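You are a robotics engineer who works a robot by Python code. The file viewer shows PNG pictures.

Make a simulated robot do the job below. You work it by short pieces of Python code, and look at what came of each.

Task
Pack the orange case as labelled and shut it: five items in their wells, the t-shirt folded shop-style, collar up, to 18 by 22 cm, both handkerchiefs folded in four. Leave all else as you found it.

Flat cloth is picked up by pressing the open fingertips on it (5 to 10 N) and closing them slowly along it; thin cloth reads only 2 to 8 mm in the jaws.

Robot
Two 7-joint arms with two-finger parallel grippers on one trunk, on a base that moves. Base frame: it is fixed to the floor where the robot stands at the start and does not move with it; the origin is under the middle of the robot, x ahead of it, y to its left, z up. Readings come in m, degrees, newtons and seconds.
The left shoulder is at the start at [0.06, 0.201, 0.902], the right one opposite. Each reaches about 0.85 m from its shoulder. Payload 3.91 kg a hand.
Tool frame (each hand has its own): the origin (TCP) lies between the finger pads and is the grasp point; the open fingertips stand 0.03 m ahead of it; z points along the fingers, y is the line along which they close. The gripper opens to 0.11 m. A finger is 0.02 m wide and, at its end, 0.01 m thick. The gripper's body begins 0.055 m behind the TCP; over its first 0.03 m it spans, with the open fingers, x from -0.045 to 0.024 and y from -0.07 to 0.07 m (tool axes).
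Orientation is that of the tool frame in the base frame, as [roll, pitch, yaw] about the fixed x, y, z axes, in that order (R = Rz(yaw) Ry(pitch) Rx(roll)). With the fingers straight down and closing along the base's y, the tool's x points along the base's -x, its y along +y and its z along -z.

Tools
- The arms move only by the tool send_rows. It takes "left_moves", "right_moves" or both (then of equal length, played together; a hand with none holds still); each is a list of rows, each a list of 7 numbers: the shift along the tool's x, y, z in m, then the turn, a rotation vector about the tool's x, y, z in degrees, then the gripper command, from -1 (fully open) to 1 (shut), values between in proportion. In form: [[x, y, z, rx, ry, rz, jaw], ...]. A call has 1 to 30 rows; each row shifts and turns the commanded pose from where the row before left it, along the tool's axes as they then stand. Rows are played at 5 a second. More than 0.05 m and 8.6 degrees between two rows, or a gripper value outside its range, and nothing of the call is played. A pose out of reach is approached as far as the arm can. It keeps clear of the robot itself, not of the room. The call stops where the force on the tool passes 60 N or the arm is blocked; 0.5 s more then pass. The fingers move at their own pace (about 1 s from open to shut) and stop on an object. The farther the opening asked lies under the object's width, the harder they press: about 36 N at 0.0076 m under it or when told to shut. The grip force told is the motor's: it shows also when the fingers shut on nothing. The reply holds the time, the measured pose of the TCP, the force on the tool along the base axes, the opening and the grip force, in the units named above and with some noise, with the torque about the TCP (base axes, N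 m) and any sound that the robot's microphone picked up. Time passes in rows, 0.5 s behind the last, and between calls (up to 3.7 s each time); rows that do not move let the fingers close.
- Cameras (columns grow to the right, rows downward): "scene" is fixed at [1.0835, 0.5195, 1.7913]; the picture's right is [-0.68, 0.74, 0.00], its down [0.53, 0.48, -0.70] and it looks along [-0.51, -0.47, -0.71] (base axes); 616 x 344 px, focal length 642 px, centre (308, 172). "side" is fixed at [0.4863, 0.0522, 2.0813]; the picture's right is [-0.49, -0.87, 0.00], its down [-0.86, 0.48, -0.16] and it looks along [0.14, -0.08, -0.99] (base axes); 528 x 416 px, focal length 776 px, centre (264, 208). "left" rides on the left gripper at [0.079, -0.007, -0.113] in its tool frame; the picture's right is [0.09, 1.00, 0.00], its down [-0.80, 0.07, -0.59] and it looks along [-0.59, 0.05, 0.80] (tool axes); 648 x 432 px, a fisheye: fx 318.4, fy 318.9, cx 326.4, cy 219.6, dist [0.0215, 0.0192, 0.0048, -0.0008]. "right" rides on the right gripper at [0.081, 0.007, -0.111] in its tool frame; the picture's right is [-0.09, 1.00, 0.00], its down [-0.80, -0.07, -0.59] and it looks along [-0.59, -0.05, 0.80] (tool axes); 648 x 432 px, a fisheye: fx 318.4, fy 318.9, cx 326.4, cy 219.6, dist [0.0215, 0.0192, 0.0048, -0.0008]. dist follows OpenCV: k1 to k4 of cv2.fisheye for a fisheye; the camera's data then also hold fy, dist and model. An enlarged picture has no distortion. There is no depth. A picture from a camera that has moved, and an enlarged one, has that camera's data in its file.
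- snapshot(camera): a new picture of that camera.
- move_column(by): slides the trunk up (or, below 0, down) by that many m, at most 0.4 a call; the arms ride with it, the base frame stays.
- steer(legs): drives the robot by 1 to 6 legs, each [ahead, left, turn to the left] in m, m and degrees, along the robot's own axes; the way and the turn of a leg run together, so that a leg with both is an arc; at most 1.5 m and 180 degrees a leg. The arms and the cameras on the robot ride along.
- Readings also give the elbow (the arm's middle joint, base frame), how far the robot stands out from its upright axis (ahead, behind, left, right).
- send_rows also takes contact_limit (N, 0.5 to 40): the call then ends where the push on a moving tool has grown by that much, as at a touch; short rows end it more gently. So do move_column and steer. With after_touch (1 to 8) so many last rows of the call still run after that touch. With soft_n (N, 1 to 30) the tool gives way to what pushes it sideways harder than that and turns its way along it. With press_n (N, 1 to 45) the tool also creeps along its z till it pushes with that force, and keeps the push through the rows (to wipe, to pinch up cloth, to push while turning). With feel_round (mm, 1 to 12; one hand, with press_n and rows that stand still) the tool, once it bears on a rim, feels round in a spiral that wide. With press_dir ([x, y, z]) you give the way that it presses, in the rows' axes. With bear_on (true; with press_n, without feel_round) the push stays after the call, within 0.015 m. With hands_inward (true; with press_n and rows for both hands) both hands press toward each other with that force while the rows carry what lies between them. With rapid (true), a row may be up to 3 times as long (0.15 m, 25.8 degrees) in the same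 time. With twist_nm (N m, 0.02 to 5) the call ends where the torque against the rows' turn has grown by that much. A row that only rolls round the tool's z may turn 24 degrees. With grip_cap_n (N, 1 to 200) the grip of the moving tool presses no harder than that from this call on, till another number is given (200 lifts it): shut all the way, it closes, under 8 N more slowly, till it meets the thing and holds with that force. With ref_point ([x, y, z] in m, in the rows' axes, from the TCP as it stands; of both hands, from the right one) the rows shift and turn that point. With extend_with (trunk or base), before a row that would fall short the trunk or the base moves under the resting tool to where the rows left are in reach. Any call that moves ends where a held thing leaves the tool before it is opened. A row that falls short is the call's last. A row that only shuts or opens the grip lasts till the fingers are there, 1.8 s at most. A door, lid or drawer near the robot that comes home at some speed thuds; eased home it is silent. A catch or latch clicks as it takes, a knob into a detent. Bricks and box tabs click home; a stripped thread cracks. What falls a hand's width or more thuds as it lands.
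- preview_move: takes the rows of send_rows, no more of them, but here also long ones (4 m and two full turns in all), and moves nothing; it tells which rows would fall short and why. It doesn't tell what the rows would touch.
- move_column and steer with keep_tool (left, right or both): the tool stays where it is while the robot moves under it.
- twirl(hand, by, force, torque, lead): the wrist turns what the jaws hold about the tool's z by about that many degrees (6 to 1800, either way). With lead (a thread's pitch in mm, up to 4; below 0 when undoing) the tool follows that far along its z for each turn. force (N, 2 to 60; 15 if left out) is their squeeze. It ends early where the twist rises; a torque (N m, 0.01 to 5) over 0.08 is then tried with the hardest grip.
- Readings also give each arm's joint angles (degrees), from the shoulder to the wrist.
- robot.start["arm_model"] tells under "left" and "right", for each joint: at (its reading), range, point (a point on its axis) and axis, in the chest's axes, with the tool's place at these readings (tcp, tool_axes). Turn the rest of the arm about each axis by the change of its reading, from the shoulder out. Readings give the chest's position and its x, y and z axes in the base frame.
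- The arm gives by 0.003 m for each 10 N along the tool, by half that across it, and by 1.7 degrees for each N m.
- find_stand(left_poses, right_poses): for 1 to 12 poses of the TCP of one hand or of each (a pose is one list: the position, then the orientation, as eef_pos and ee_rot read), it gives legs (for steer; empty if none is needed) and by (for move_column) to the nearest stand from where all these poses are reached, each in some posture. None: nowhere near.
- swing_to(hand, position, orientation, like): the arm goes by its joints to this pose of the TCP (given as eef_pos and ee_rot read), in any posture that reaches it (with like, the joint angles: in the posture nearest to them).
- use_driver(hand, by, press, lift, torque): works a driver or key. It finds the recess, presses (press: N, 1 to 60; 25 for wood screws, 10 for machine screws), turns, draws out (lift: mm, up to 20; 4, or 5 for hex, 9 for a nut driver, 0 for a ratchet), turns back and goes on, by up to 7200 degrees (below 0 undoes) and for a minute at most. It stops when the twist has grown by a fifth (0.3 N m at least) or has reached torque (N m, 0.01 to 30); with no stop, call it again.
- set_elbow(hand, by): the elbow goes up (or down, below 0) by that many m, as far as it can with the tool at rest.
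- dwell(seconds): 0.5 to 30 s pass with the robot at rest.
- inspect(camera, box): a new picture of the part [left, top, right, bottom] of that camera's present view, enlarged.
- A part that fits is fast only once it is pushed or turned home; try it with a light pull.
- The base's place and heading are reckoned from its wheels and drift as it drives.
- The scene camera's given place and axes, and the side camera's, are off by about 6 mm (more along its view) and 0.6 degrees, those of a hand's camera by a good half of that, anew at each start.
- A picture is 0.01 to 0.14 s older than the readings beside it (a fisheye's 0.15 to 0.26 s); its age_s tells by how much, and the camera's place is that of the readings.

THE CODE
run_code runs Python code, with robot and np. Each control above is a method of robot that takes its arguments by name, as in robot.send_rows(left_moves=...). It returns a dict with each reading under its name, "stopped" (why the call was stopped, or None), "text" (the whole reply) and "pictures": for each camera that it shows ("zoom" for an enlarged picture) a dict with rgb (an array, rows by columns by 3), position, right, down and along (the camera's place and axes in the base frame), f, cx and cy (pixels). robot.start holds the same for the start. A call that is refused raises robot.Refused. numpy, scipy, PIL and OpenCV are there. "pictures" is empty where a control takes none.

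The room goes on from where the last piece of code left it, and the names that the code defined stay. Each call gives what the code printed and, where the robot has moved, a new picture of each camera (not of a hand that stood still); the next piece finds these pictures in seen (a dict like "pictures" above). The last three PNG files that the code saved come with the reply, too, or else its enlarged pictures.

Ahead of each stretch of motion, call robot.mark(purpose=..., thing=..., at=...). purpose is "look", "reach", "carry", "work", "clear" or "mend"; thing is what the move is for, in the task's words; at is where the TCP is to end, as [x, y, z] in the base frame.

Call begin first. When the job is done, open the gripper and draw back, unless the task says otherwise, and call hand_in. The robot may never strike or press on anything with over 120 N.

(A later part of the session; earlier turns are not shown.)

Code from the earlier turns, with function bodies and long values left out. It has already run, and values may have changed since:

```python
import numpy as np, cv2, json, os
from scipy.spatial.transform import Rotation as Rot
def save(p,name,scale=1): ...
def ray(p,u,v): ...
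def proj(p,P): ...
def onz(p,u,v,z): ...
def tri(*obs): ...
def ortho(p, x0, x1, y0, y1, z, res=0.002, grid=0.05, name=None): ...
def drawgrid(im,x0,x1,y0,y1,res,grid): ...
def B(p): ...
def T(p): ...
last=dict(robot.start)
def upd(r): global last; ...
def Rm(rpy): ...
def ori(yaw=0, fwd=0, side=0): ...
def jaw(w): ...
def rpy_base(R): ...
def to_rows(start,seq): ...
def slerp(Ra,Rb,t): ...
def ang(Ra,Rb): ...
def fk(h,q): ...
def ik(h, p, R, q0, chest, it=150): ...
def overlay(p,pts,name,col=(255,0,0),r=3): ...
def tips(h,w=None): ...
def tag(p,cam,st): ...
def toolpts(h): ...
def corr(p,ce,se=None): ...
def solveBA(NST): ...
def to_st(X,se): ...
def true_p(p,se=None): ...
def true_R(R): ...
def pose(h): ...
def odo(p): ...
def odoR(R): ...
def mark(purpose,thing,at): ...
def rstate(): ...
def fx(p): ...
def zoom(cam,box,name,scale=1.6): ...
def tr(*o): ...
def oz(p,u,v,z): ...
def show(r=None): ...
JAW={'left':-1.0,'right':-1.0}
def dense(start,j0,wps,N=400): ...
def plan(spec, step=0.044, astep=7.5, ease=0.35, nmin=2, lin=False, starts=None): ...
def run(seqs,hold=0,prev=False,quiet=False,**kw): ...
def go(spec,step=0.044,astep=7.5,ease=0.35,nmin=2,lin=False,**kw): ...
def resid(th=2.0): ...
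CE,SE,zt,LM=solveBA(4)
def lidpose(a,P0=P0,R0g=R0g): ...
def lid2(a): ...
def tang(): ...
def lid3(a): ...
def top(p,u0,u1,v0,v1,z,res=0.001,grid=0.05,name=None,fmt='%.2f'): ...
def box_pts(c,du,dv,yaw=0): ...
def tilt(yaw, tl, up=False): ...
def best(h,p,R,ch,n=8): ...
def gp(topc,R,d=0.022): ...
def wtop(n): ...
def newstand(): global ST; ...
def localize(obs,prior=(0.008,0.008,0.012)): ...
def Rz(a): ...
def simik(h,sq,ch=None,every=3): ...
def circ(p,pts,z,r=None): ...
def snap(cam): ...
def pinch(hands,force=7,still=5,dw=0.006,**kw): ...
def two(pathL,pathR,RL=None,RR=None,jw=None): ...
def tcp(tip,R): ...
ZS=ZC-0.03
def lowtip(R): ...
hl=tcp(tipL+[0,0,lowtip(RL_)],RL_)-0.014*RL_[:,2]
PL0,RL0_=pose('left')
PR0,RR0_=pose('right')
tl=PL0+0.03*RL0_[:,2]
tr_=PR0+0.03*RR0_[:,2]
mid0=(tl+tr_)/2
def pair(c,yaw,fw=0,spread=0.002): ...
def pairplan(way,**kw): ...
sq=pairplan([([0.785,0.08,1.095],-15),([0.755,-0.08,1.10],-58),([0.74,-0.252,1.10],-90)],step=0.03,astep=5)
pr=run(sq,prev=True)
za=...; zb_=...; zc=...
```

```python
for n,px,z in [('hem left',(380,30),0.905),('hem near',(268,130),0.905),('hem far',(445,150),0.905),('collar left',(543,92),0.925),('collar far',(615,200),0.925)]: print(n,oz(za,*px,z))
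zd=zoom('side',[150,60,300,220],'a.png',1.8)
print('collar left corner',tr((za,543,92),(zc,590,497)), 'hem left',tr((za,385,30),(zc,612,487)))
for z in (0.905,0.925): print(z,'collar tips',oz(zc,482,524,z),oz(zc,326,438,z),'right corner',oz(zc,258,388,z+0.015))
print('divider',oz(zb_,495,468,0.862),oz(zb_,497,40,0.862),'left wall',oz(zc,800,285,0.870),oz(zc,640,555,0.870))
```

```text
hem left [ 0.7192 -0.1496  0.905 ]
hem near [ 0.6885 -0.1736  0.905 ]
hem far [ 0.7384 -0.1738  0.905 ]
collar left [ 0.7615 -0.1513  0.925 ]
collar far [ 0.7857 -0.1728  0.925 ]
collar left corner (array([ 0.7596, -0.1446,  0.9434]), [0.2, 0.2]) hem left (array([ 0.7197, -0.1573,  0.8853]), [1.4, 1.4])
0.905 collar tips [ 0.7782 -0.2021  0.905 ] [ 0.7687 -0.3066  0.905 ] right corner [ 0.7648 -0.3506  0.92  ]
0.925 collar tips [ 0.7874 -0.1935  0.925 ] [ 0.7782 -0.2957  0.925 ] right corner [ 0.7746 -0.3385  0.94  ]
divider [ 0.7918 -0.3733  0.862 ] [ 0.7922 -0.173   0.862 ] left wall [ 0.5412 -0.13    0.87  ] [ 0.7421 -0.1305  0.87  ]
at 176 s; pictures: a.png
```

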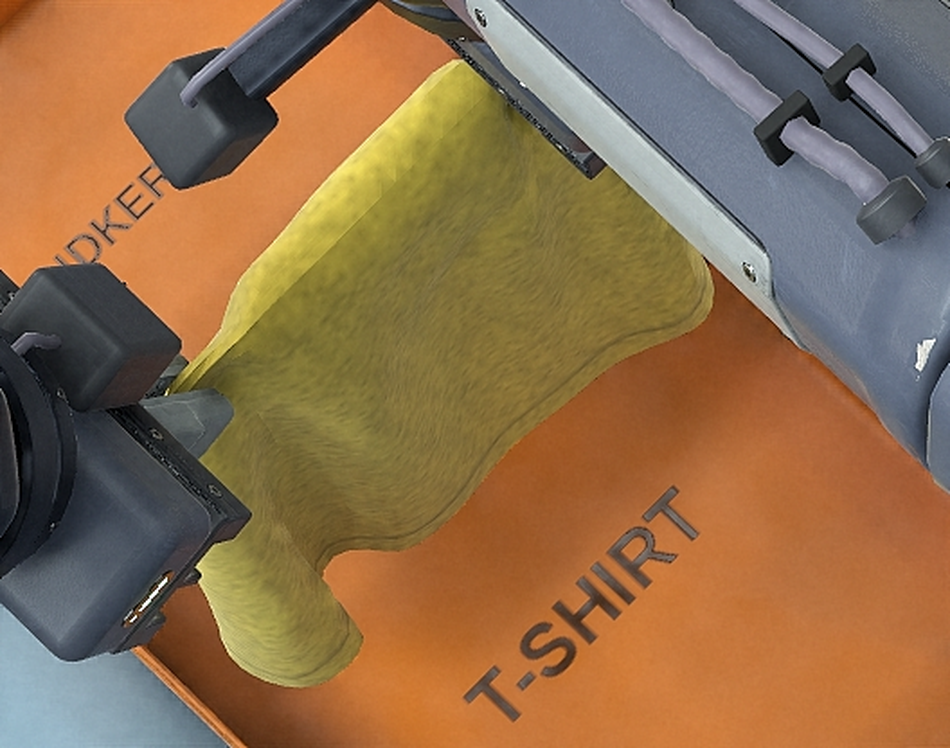

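```python
VB=-0.255
way=[([0.81,VB,1.095],-90,0),([0.858,VB,1.065],-90,0),([0.85,VB,1.04],-90,0),([0.78,VB,1.02],-90,3),([0.70,VB,0.97],-90,7),([0.625,VB,0.905],-90,9),([0.585,VB,0.868],-90,9),([0.568,VB,0.852],-90,8)]
sq=pairplan(way,step=0.024)
pr=run(sq,prev=True)
if 'every row' in pr['text']:
    mark('carry','t-shirt',sq['left'][-1][0])
    r=run(sq,hold=2)
    za=zoom('left',[260,30,620,260],'a.png',1.3); zb_=zoom('right',[260,0,640,240],'b.png',1.3); zc=zoom('scene',[110,170,340,344],'c.png',1.7)
```

```text
23 rows; every row is in reach
  | left joints allow a turn about the tool's z of: [230.0, -30.0]
  | right joints allow a turn about the tool's z of: [230.0, -200.0]
left p [ 0.5628 -0.1734  0.88  ] z [ 0.123 -0.43  -0.894] y [ 0.991 -0.002  0.137] w 0.0046 gf 36.1 F [ 0.4 -0.5  0.2] el [0.52 0.02 1.36] q [-57.5, 67.9, -2.8, 110.0, 1.7, -6.5, -38.4]
right p [ 0.564  -0.3191  0.8814] z [ 0.144 -0.088 -0.986] y [ 0.989 -0.013  0.146] w 0.0066 gf 17.6 F [ 0.2  0.3 -0.2] el [ 0.56 -0.27  1.4 ] q [2.6, 37.6, -39.5, 138.7, -30.3, -12.6, 89.1]
robot [0.2909 0.0256 1.1461 0.1368] t 180.7 [-0.591, -0.001]
at 181 s; pictures: scene, right, left, side, a.png, b.png, c.png
```

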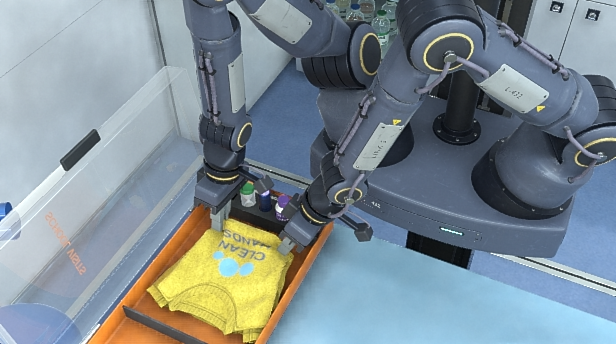

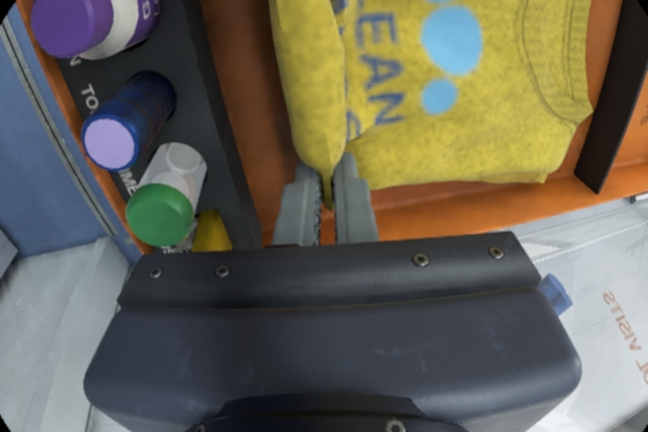

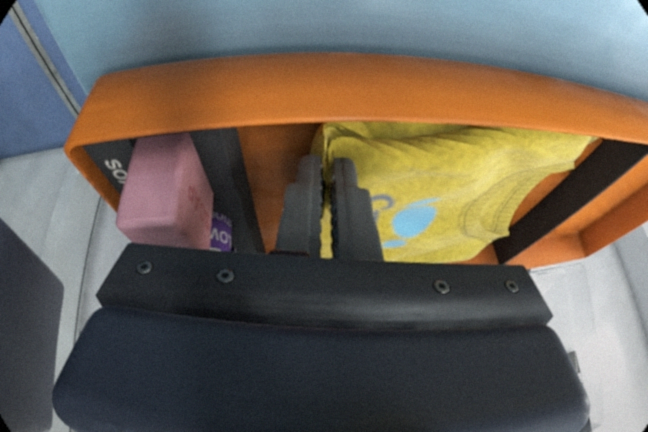

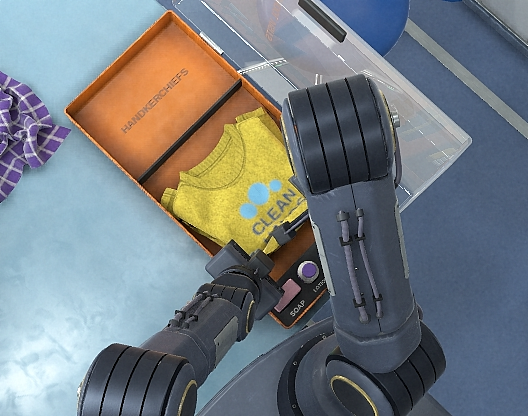

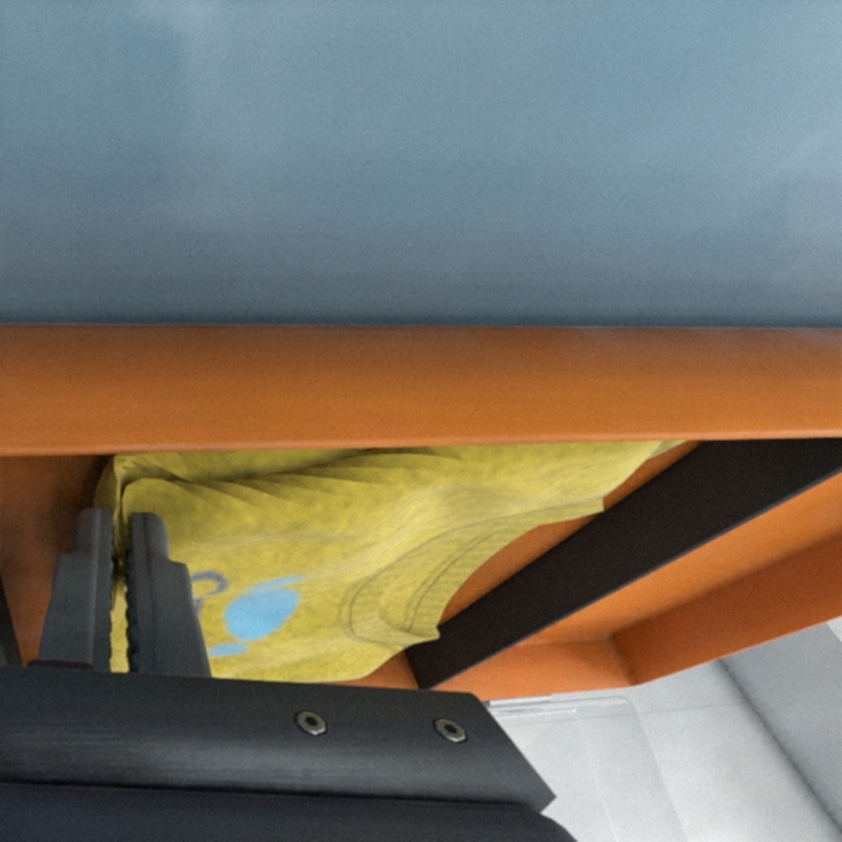

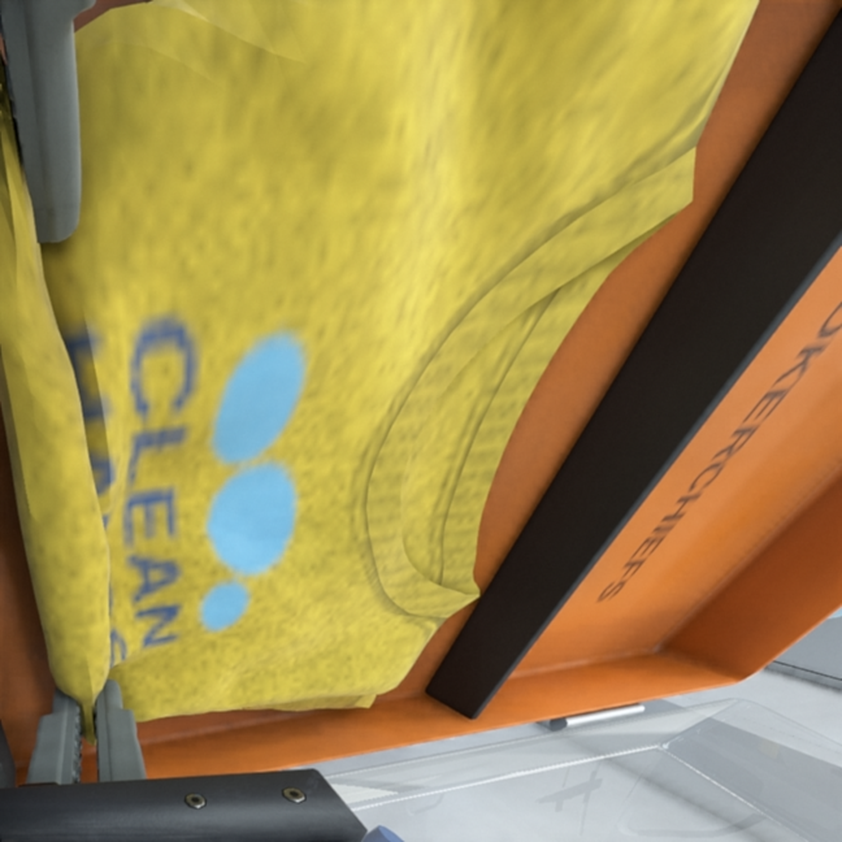

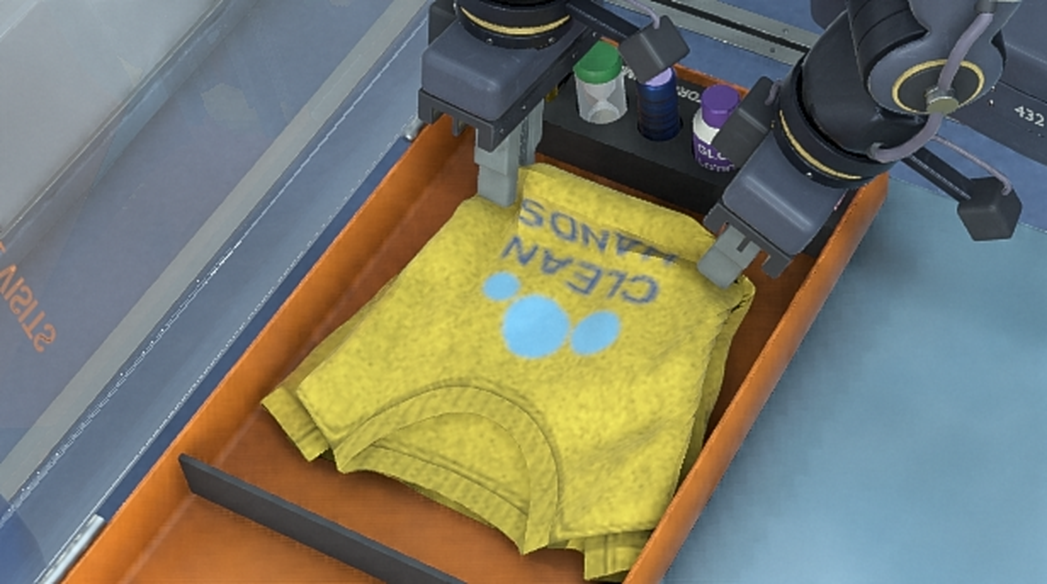

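```python
rel=[([0.568,VB,0.853],8,0.014),([0.563,VB,0.857],8,0.026),([0.558,VB,0.863],7,0.032),([0.554,VB,0.872],5,0.032),([0.554,VB,0.89],3,0.032)]
sq={'left':[],'right':[]}
for c,f,w in rel:
    a,b=pair(c,-90,f); sq['left'].append((a[0],a[1],jaw(w))); sq['right'].append((b[0],b[1],jaw(w)))
JAWs=dict(JAW); JAW['left']=JAW['right']=jaw(0.032)
a,b=pair([0.57,VB,0.94],-90,0)
sq2=plan({'left':[(a[0],a[1]),([0.66,-0.03,1.03],tilt(-50,18)),([0.78,0.12,1.04],tilt(-10,12))],'right':[(b[0],b[1]),([0.62,-0.30,1.04],ori(-65)),([0.72,-0.25,1.07],ori(-25))]},starts={h:sq[h][-1][:2] for h in sq})
JAW.update(JAWs)
sq={h:sq[h]+sq2[h] for h in sq}
pr=run(sq,prev=True)
if 'every row' in pr['text']:
    mark('clear','t-shirt',[0.78,0.12,1.04])
    r=run(sq,hold=2)
    zb_=zoom('right',[200,0,480,170],'b.png',1.4); zc=zoom('scene',[110,170,340,344],'c.png',1.7)
    top(zb_,0.50,0.82,-0.39,-0.11,0.845,0.0004,0.02,'a.png')
```

```text
19 rows; every row is in reach
  | left joints allow a turn about the tool's z of: [210.0, -220.0]
  | right joints allow a turn about the tool's z of: [210.0, -220.0]
left p [0.7811 0.1194 1.0415] z [ 0.204 -0.033 -0.979] y [0.175 0.984 0.003] w 0.0315 gf 0.1 F [-0.3 -0.  -0.1] el [0.5  0.16 1.44] q [-48.8, 42.0, -42.5, 101.2, 10.4, 38.6, -3.9]
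right p [ 0.7205 -0.2494  1.069 ] z [-0.001  0.006 -1.   ] y [0.422 0.907 0.005] w 0.0318 gf 0.1 F [0.3 0.3 0.2] el [ 0.46 -0.27  1.45] q [-8.3, 19.5, -15.5, 104.7, -17.7, 55.5, 28.8]
robot [0.2914 0.0265 1.1466 0.1423] t 185.5 [-0.591, -0.001]
at 186 s; pictures: scene, right, left, side, b.png, c.png, a.png
```

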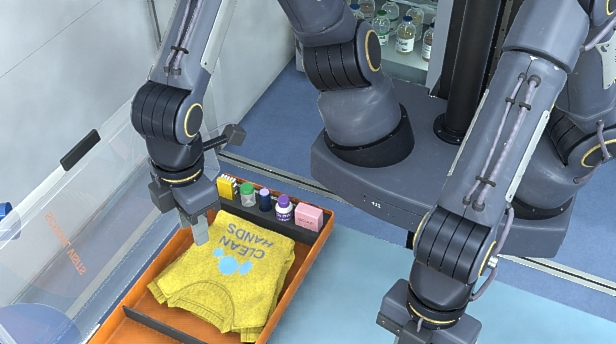

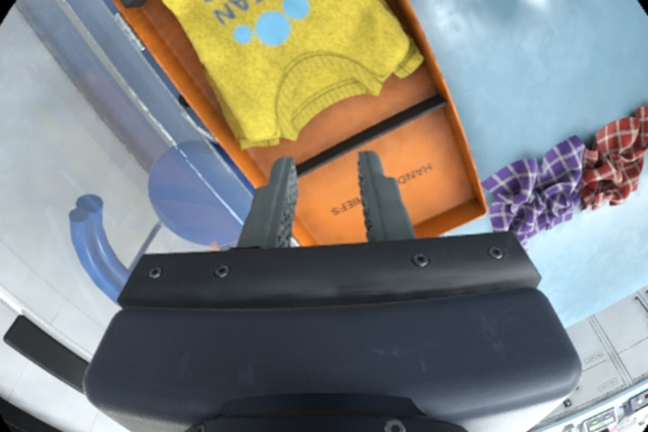

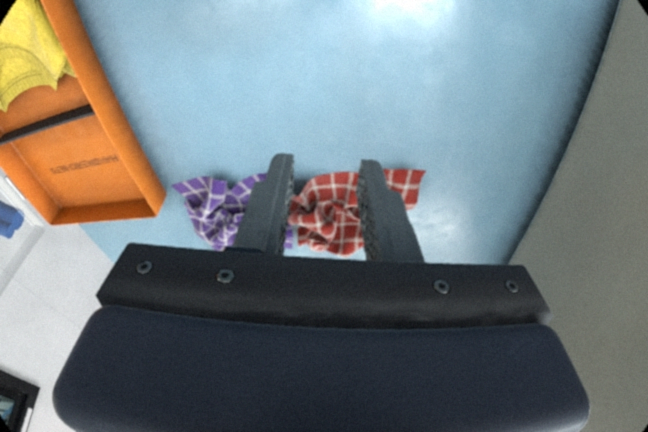

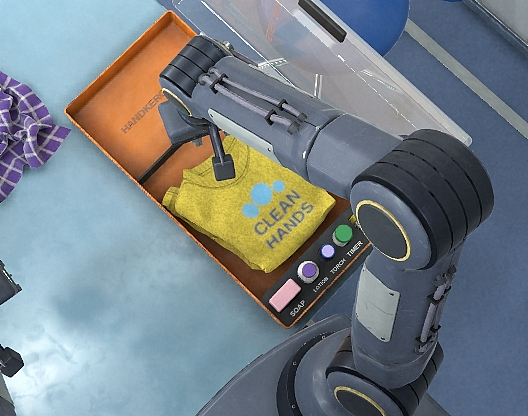

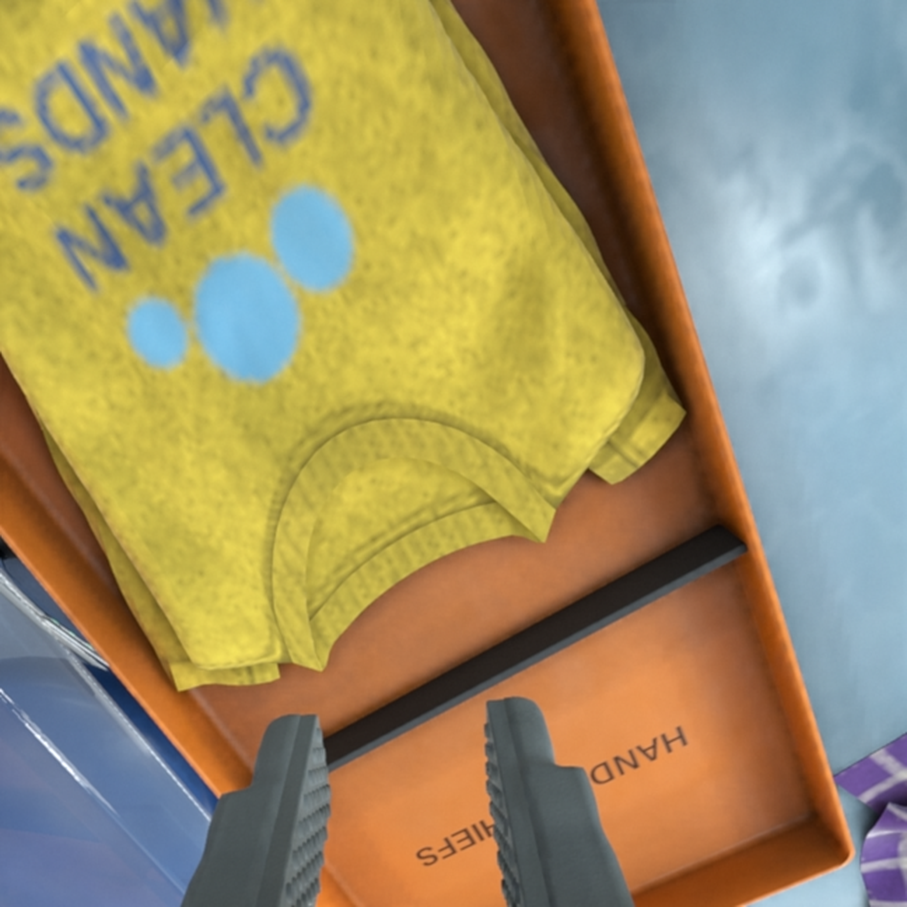

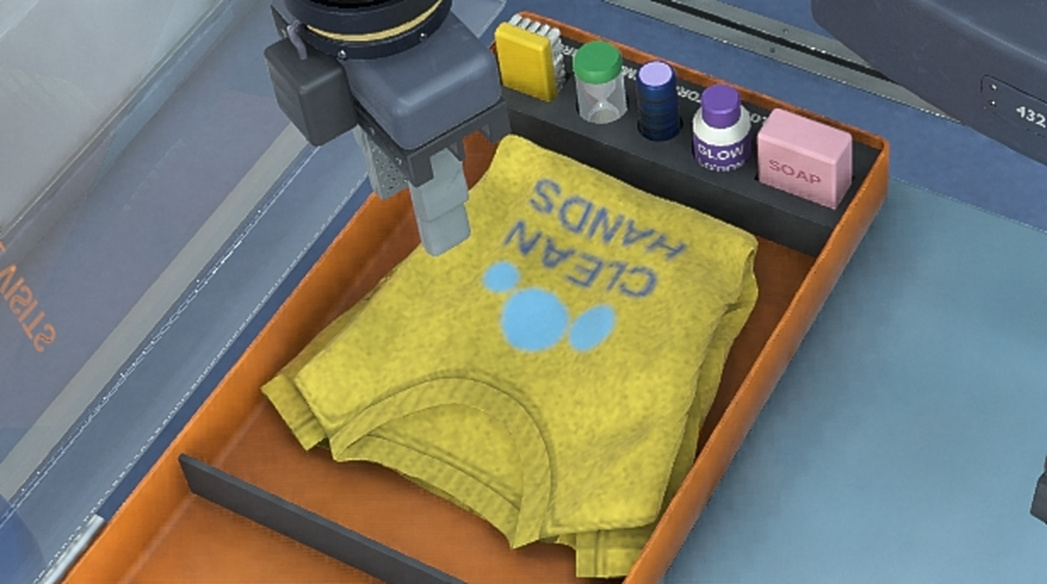

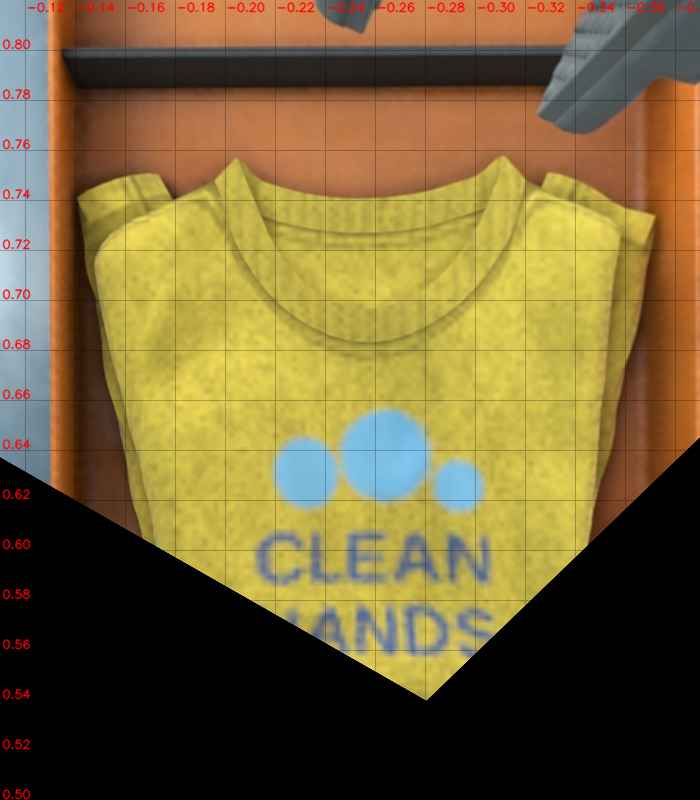

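```python
zd=zoom('side',[150,110,350,290],'a.png',1.9)
for n,o in [('hem L',[(zb_,686,411),(zd,0,0)]),('hem R',[(zb_,178,690),(zc,262,392)]),('sh R',[(zb_,197,668),(zc,298,383)]),('sh L',[(zb_,643,365),(zc,660,520)]),('tip L',[(zb_,543,543),(zc,514,548)]),('tip R',[(zb_,324,670),(zc,336,459)])]:
    o=[x for x in o if x[1]>0]
    print(n, tr(*o) if len(o)>1 else oz(*o[0],0.838))
top(zd,0.50,0.82,-0.39,-0.11,0.848,0.0004,0.02,'b.png'); None
```

```text
hem L [ 0.7425 -0.1389  0.838 ]
hem R (array([ 0.7337, -0.3712,  0.8439]), [0.9, 0.9])
sh R (array([ 0.7268, -0.3515,  0.8557]), [1.7, 1.7])
sh L (array([ 0.7164, -0.1465,  0.8473]), [3.8, 3.8])
tip L (array([ 0.757 , -0.2039,  0.8433]), [1.1, 1.1])
tip R (array([ 0.7556, -0.3075,  0.8528]), [0.4, 0.4])
at 186 s; pictures: a.png, b.png
```

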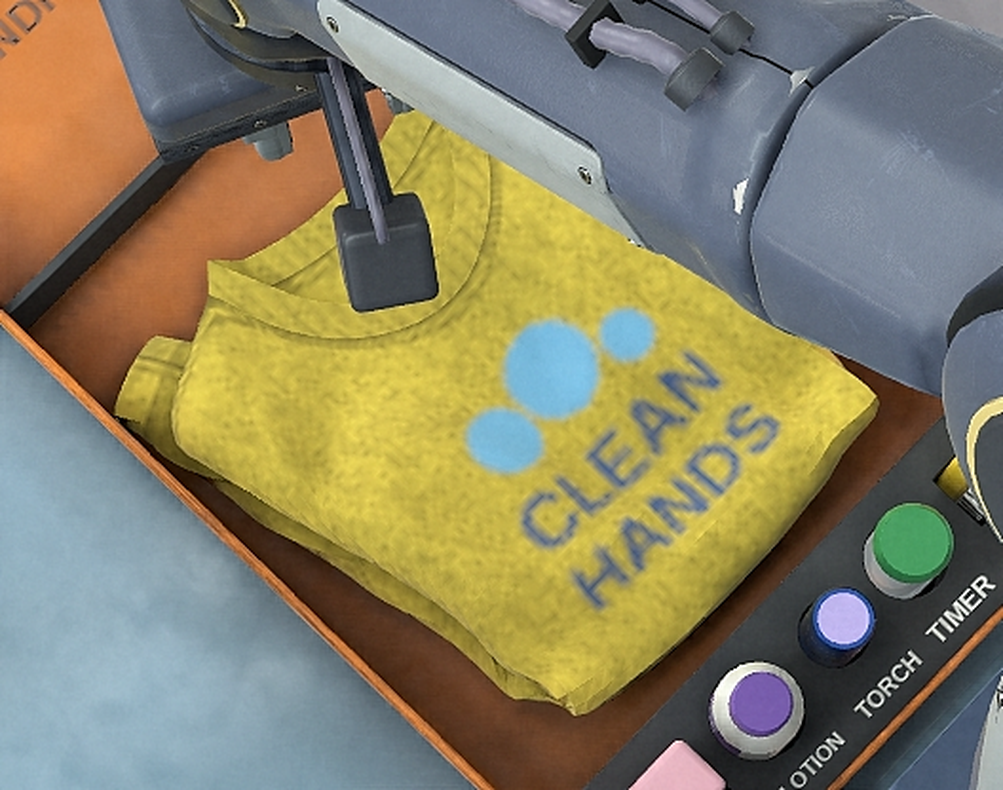

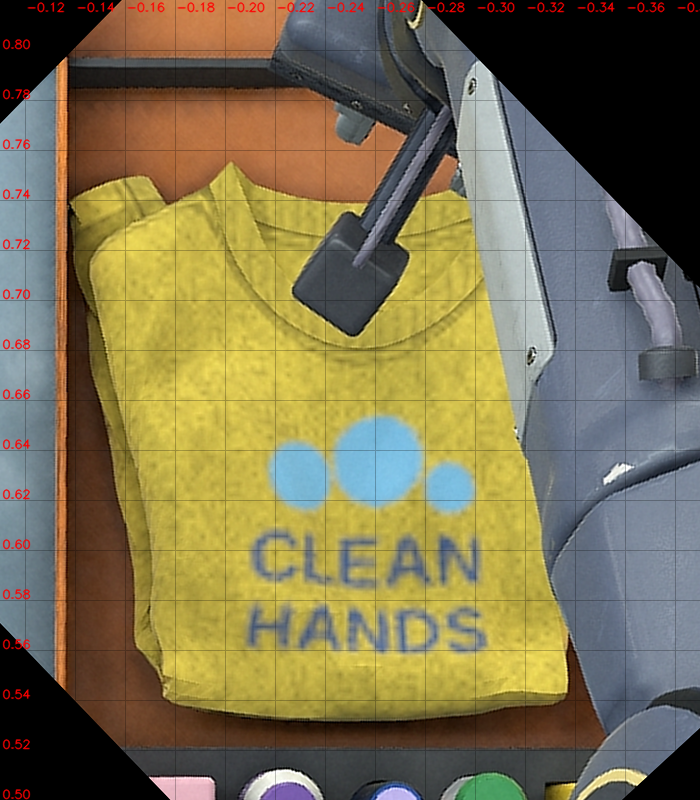

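```python
import inspect as _insp
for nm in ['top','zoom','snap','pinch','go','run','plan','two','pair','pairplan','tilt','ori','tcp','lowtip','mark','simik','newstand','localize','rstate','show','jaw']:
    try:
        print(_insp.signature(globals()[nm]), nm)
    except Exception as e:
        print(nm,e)
ps=zoom('side',[0,0,528,416],'/tmp/side_full.png',2) if True else None
```

```text
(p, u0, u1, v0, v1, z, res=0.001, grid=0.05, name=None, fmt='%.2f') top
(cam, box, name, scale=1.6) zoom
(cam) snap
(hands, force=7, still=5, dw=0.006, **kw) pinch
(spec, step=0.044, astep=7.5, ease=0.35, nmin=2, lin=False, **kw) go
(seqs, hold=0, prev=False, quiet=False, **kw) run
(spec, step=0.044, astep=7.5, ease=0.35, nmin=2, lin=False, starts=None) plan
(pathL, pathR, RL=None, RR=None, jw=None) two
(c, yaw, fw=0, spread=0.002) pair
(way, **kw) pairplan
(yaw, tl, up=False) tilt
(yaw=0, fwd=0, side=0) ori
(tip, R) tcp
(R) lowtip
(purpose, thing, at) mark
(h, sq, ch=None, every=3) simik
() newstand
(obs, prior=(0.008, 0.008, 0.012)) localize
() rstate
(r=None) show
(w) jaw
at 186 s; pictures: side_full.png
```

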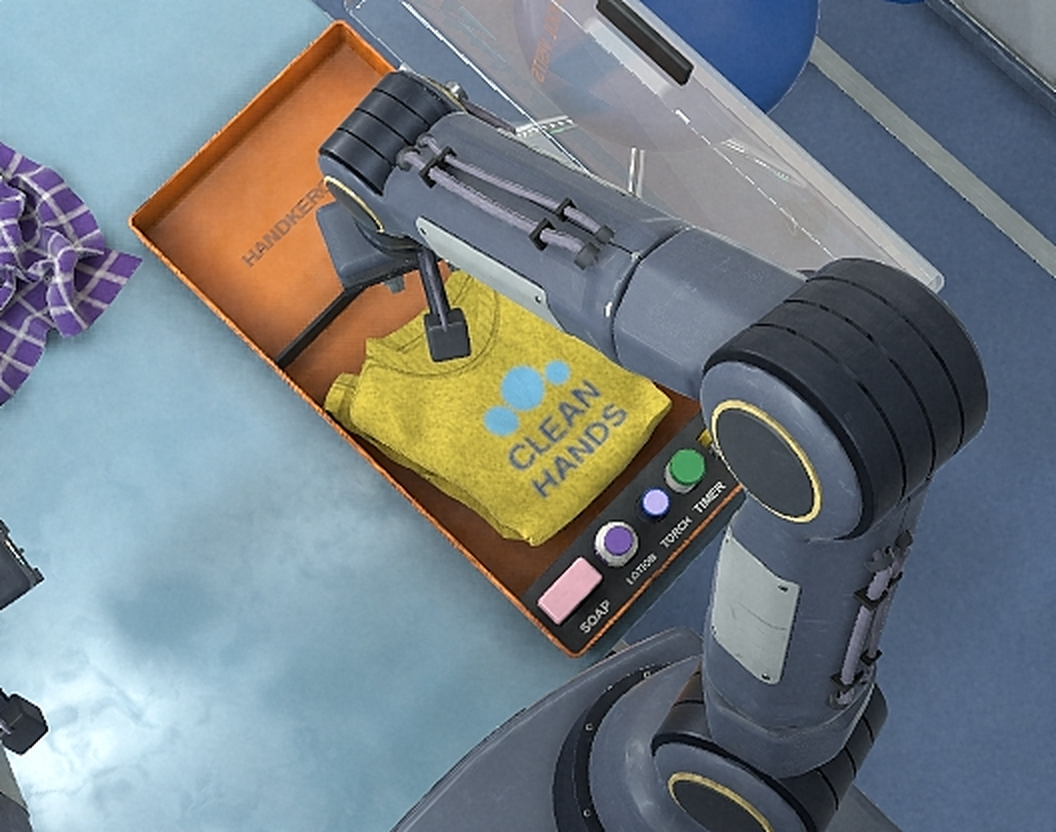

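```python
pR=zoom('right',[0,0,648,432],'/tmp/r_full.png',1.8)
pL=zoom('left',[0,0,648,432],'/tmp/l_full.png',1.8)
psc=zoom('scene',[0,0,616,344],'/tmp/sc_full.png',2)
print(pose('left'),pose('right'))
```

```text
(array([0.7811, 0.1194, 1.0415]), array([[-0.9632,  0.1755,  0.2036],
       [ 0.1724,  0.9845, -0.0329],
       [-0.2062,  0.0034, -0.9785]])) (array([ 0.7205, -0.2494,  1.069 ]), array([[-0.9067,  0.4218, -0.001 ],
       [ 0.4218,  0.9067,  0.0062],
       [ 0.0035,  0.0052, -1.    ]]))
at 186 s; pictures: r_full.png, l_full.png, sc_full.png
```

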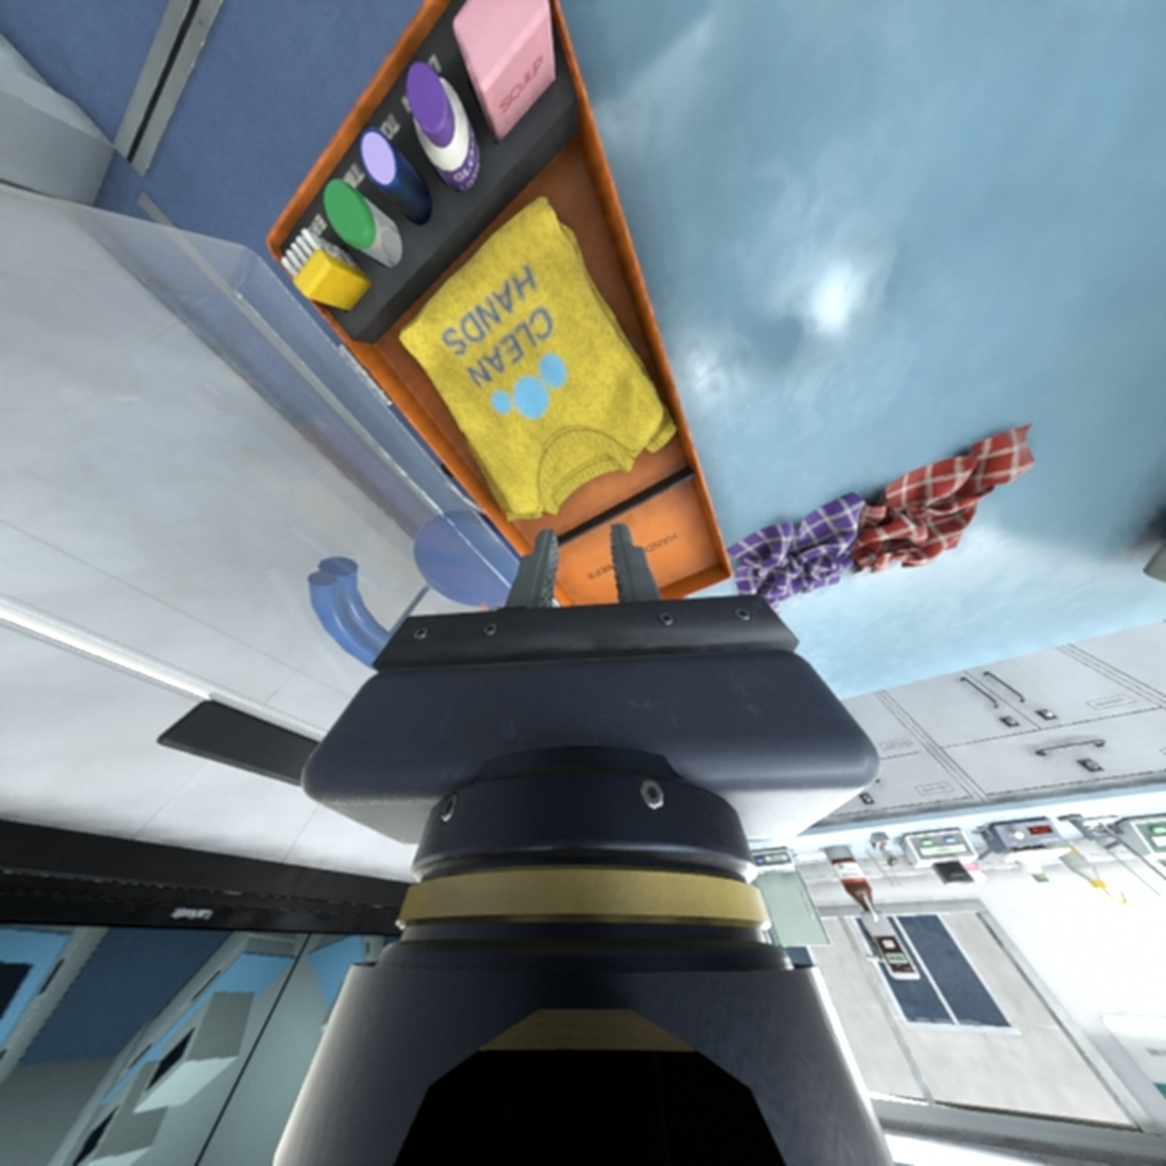

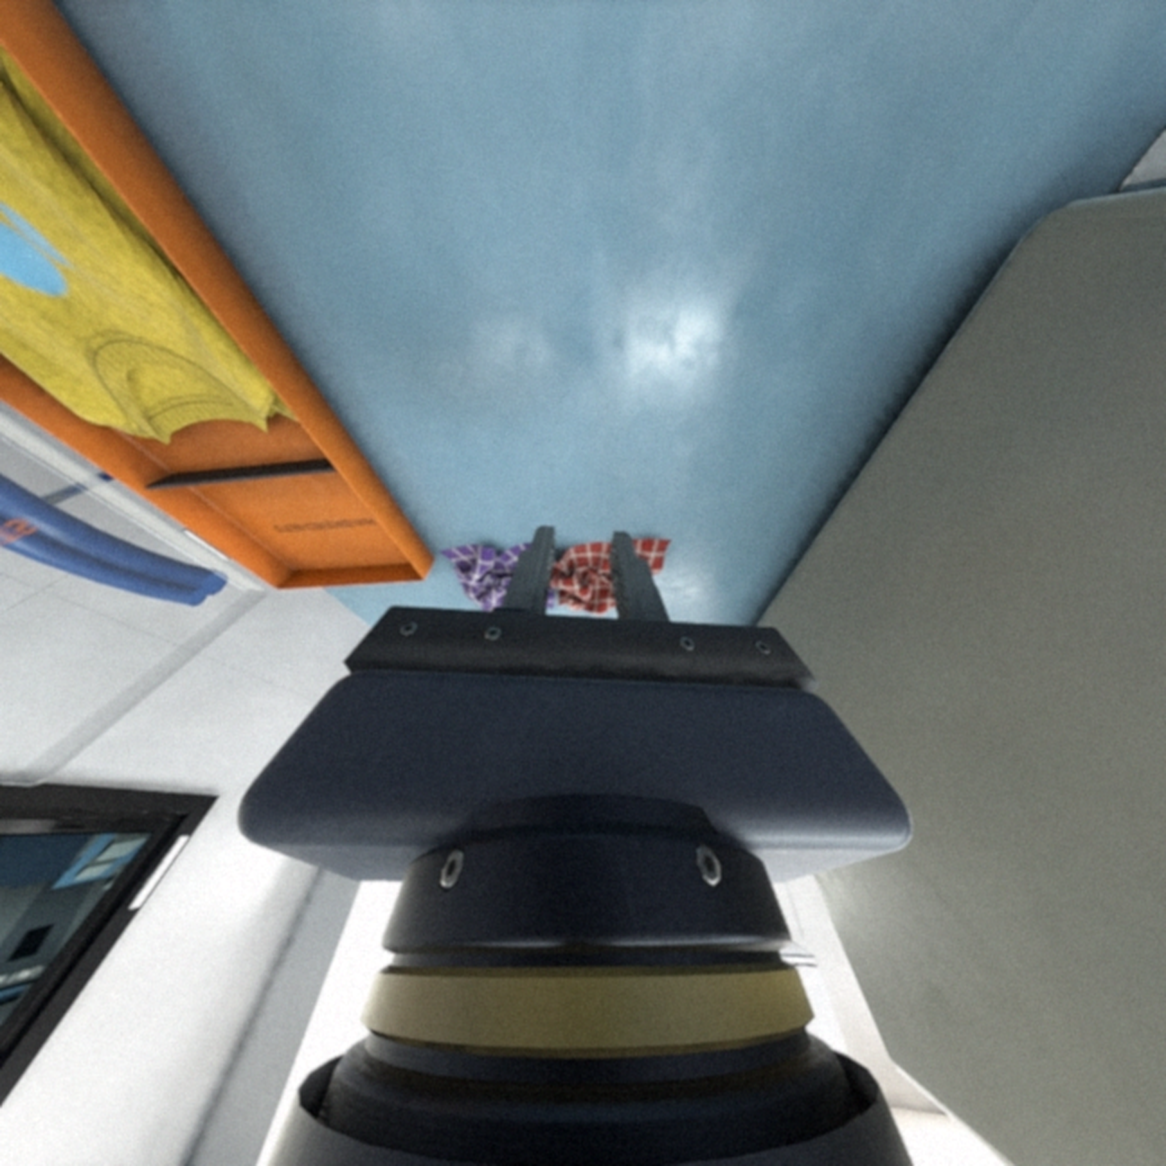

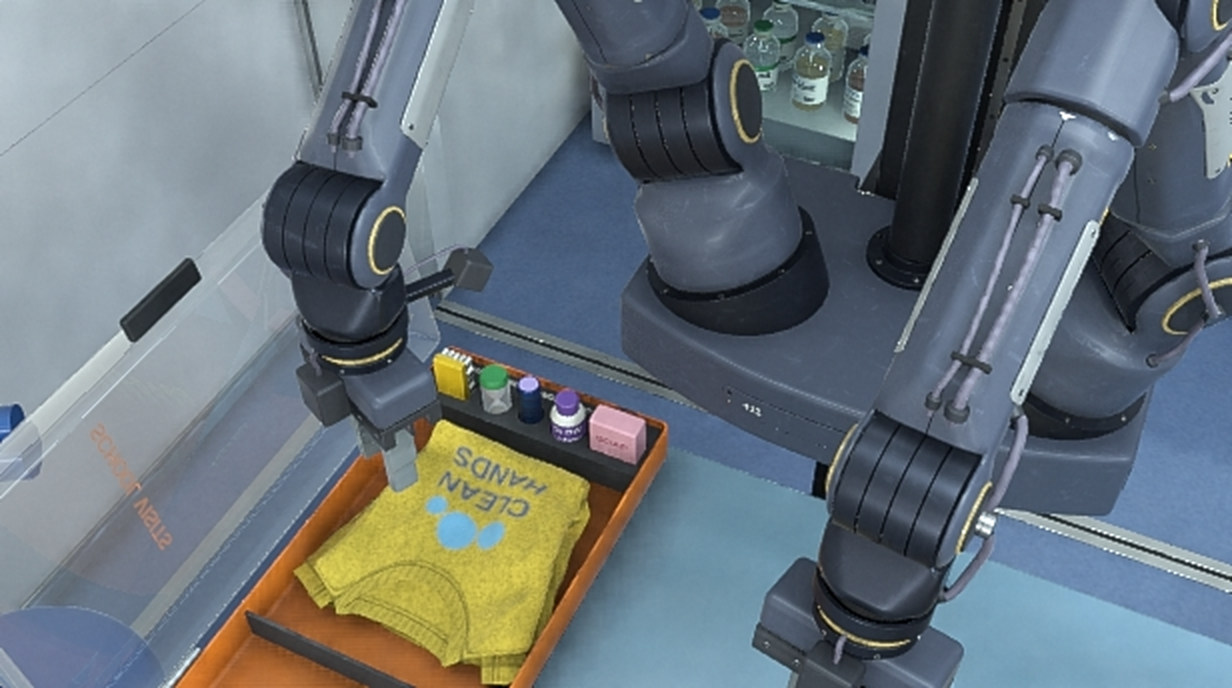

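```python
a=zoom('right',[150,60,420,330],'/tmp/a.png',2)
b=zoom('scene',[120,180,330,344],'/tmp/b.png',4)
c=zoom('side',[130,100,380,300],'/tmp/c.png',4)
from PIL import Image
ims=[]
for k,p in (('a',a),('b',b),('c',c)):
    top(p,0.50,0.82,-0.40,-0.10,0.842,res=0.0005,grid=0.02,name='/tmp/t_%s.png'%k)
```

```text
at 186 s; pictures: t_a.png, t_b.png, t_c.png
```

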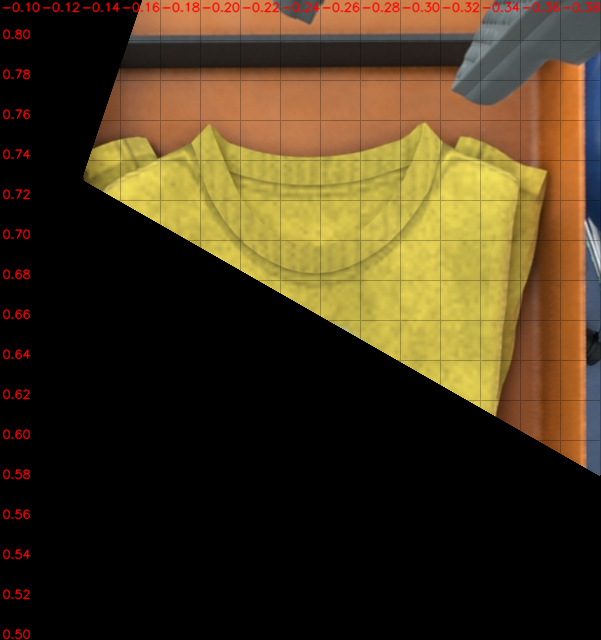

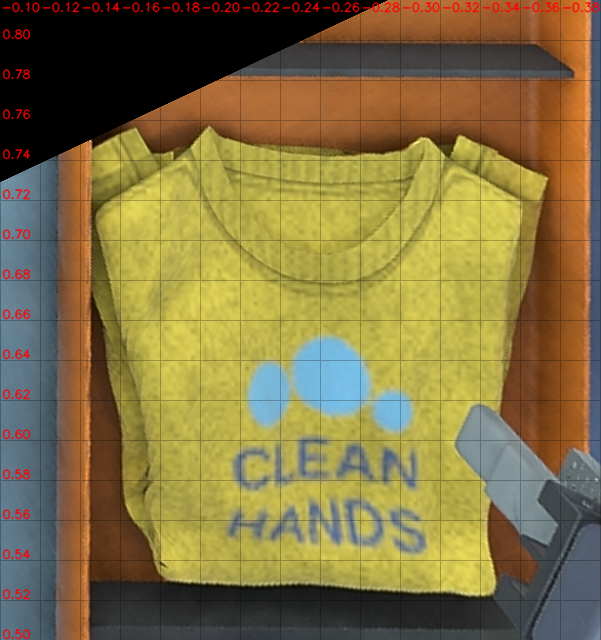

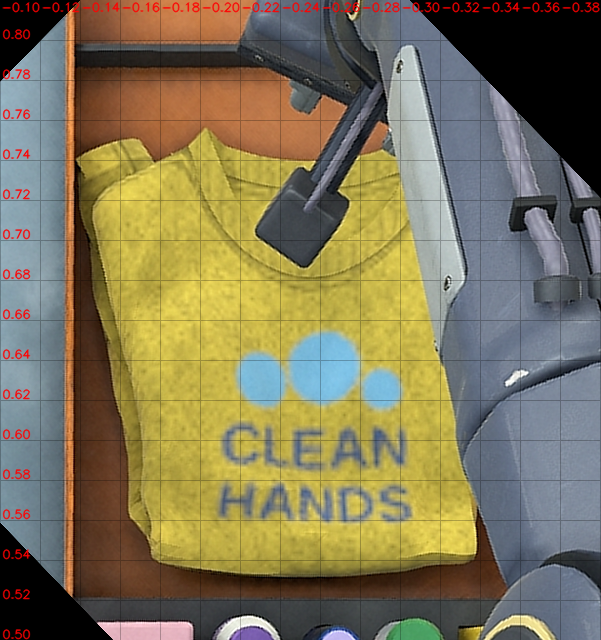

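```python
print(rstate())
print([k for k in last.keys()])
print(LM.keys())
```

```text
[0.2914 0.0265 1.1466 0.1423]
['stopped', 'text', 't', 'left_eef_pos', 'left_ee_rot', 'left_wrist_force', 'left_wrist_torque', 'left_grip_width', 'left_grip_force', 'left_joint angles', 'left_elbow', 'right_eef_pos', 'right_ee_rot', 'right_wrist_force', 'right_wrist_torque', 'right_grip_width', 'right_grip_force', 'right_joint angles', 'right_elbow', 'trunk travel left (down, up)', 'robot x, y, heading', 'stands out', 'chest position', 'chest axes', 'pictures', 'arm_model', "right joints allow a turn about the tool's z of", 'left_mean force', 'right_mean force', 'stopped in row 1 (right hand)', 'stopped in row 3 (right hand)', "left joints allow a turn about the tool's z of", 'stopped in row 6 (right hand)', 'stopped in row 6 (left hand)', 'stopped in row 7 (right hand)', 'stopped in row 7 (left hand)']
dict_keys(['hemN', 'hemF', 'pitN', 'slN1', 'slN2', 'b1', 'b2', 'b3', 'colN', 'colF', 'slF2', 'T1', 'T2', 'H1', 'soapFR', 'soapFL', 'soapNR', 'brFL', 'brFR', 'brNR', 'brNL', 'lotion', 'torch', 'timer', 'tabN', 'tabF', 'tabNi', 'tabFi', 'pFR', 'pFL', 'pNR', 'rimFR', 'rimNR', 'hingeFb'])
at 186 s; pictures: none, as the robot has not moved
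```

```python
for k,v in LM.items(): print(k,T(v).round(4))
print(last['left_joint angles'],last['right_joint angles'])
print(robot.start['arm_model']['left'])
```

```text
hemN [ 0.6029 -0.082   0.8226]
hemF [ 0.9344 -0.0805  0.8229]
pitN [0.6008 0.1797 0.8226]
slN1 [0.5647 0.164  0.8227]
slN2 [0.5073 0.2553 0.8225]
b1 [0.7377 0.2385 0.8227]
b2 [0.7731 0.2461 0.8227]
b3 [0.8042 0.2345 0.8227]
colN [0.711  0.3683 0.8226]
colF [0.8189 0.3684 0.8226]
slF2 [1.027  0.2588 0.8226]
T1 [ 0.6672 -0.1974  0.829 ]
T2 [ 0.6677 -0.3036  0.8283]
H1 [ 0.8824 -0.1759  0.8278]
soapFR [ 0.5086 -0.1913  0.8615]
soapFL [ 0.5083 -0.1409  0.8592]
soapNR [ 0.4821 -0.1905  0.8608]
brFL [ 0.5084 -0.3222  0.8641]
brFR [ 0.5084 -0.3578  0.864 ]
brNR [ 0.4843 -0.3573  0.8634]
brNL [ 0.4846 -0.3216  0.8638]
lotion [ 0.4954 -0.2177  0.8614]
torch [ 0.4957 -0.2575  0.862 ]
timer [ 0.4959 -0.2952  0.8624]
tabN [ 0.6682 -0.1083  0.8911]
tabF [ 0.7456 -0.1082  0.8902]
tabNi [ 0.6683 -0.1271  0.8915]
tabFi [ 0.7457 -0.1275  0.8909]
pFR [ 1.1217 -0.1055  0.8328]
pFL [1.101  0.0296 0.8206]
pNR [ 0.9418 -0.1205  0.8206]
rimFR [ 0.9561 -0.3687  0.8698]
rimNR [ 0.4586 -0.3703  0.8704]
hingeFb [ 0.8931 -0.3768  0.8692]
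[-48.8, 42.0, -42.5, 101.2, 10.4, 38.6, -3.9] [-8.3, 19.5, -15.5, 104.7, -17.7, 55.5, 28.8]
{'at': [-27.82, 16.81, 0.14, 57.47, -19.45, 114.16, 21.27], 'range': [[-129.0, 129.0], [-84.0, 118.0], [-147.0, 147.0], [2.0, 152.0], [-164.0, 164.0], [-115.0, 115.0], [-172.0, 172.0]], 'point': [[0.0588, 0.1463, -0.1509], [0.0585, 0.2015, 0.0003], [0.0843, 0.222, 0.0962], [0.1444, 0.2697, 0.32], [0.2293, 0.2366, 0.361], [0.4095, 0.1665, 0.4481], [0.4097, 0.1665, 0.3781]], 'axis': [[-0.0015, 0.343, 0.9393], [0.4672, 0.8308, -0.3026], [-0.2542, -0.2016, -0.9459], [0.4693, 0.8295, -0.3029], [-0.8497, 0.3307, -0.4106], [0.3624, 0.932, 0.0008], [-0.0017, -0.0002, 1.0]], 'slides': [False, False, False, False, False, False, False], 'tcp': [0.4099, 0.1665, 0.2431], 'tool_axes': [[-1.0, -0.0003, -0.0017], [-0.0003, 1.0, 0.0002], [0.0017, 0.0002, -1.0]]}
at 186 s; pictures: none, as the robot has not moved
```

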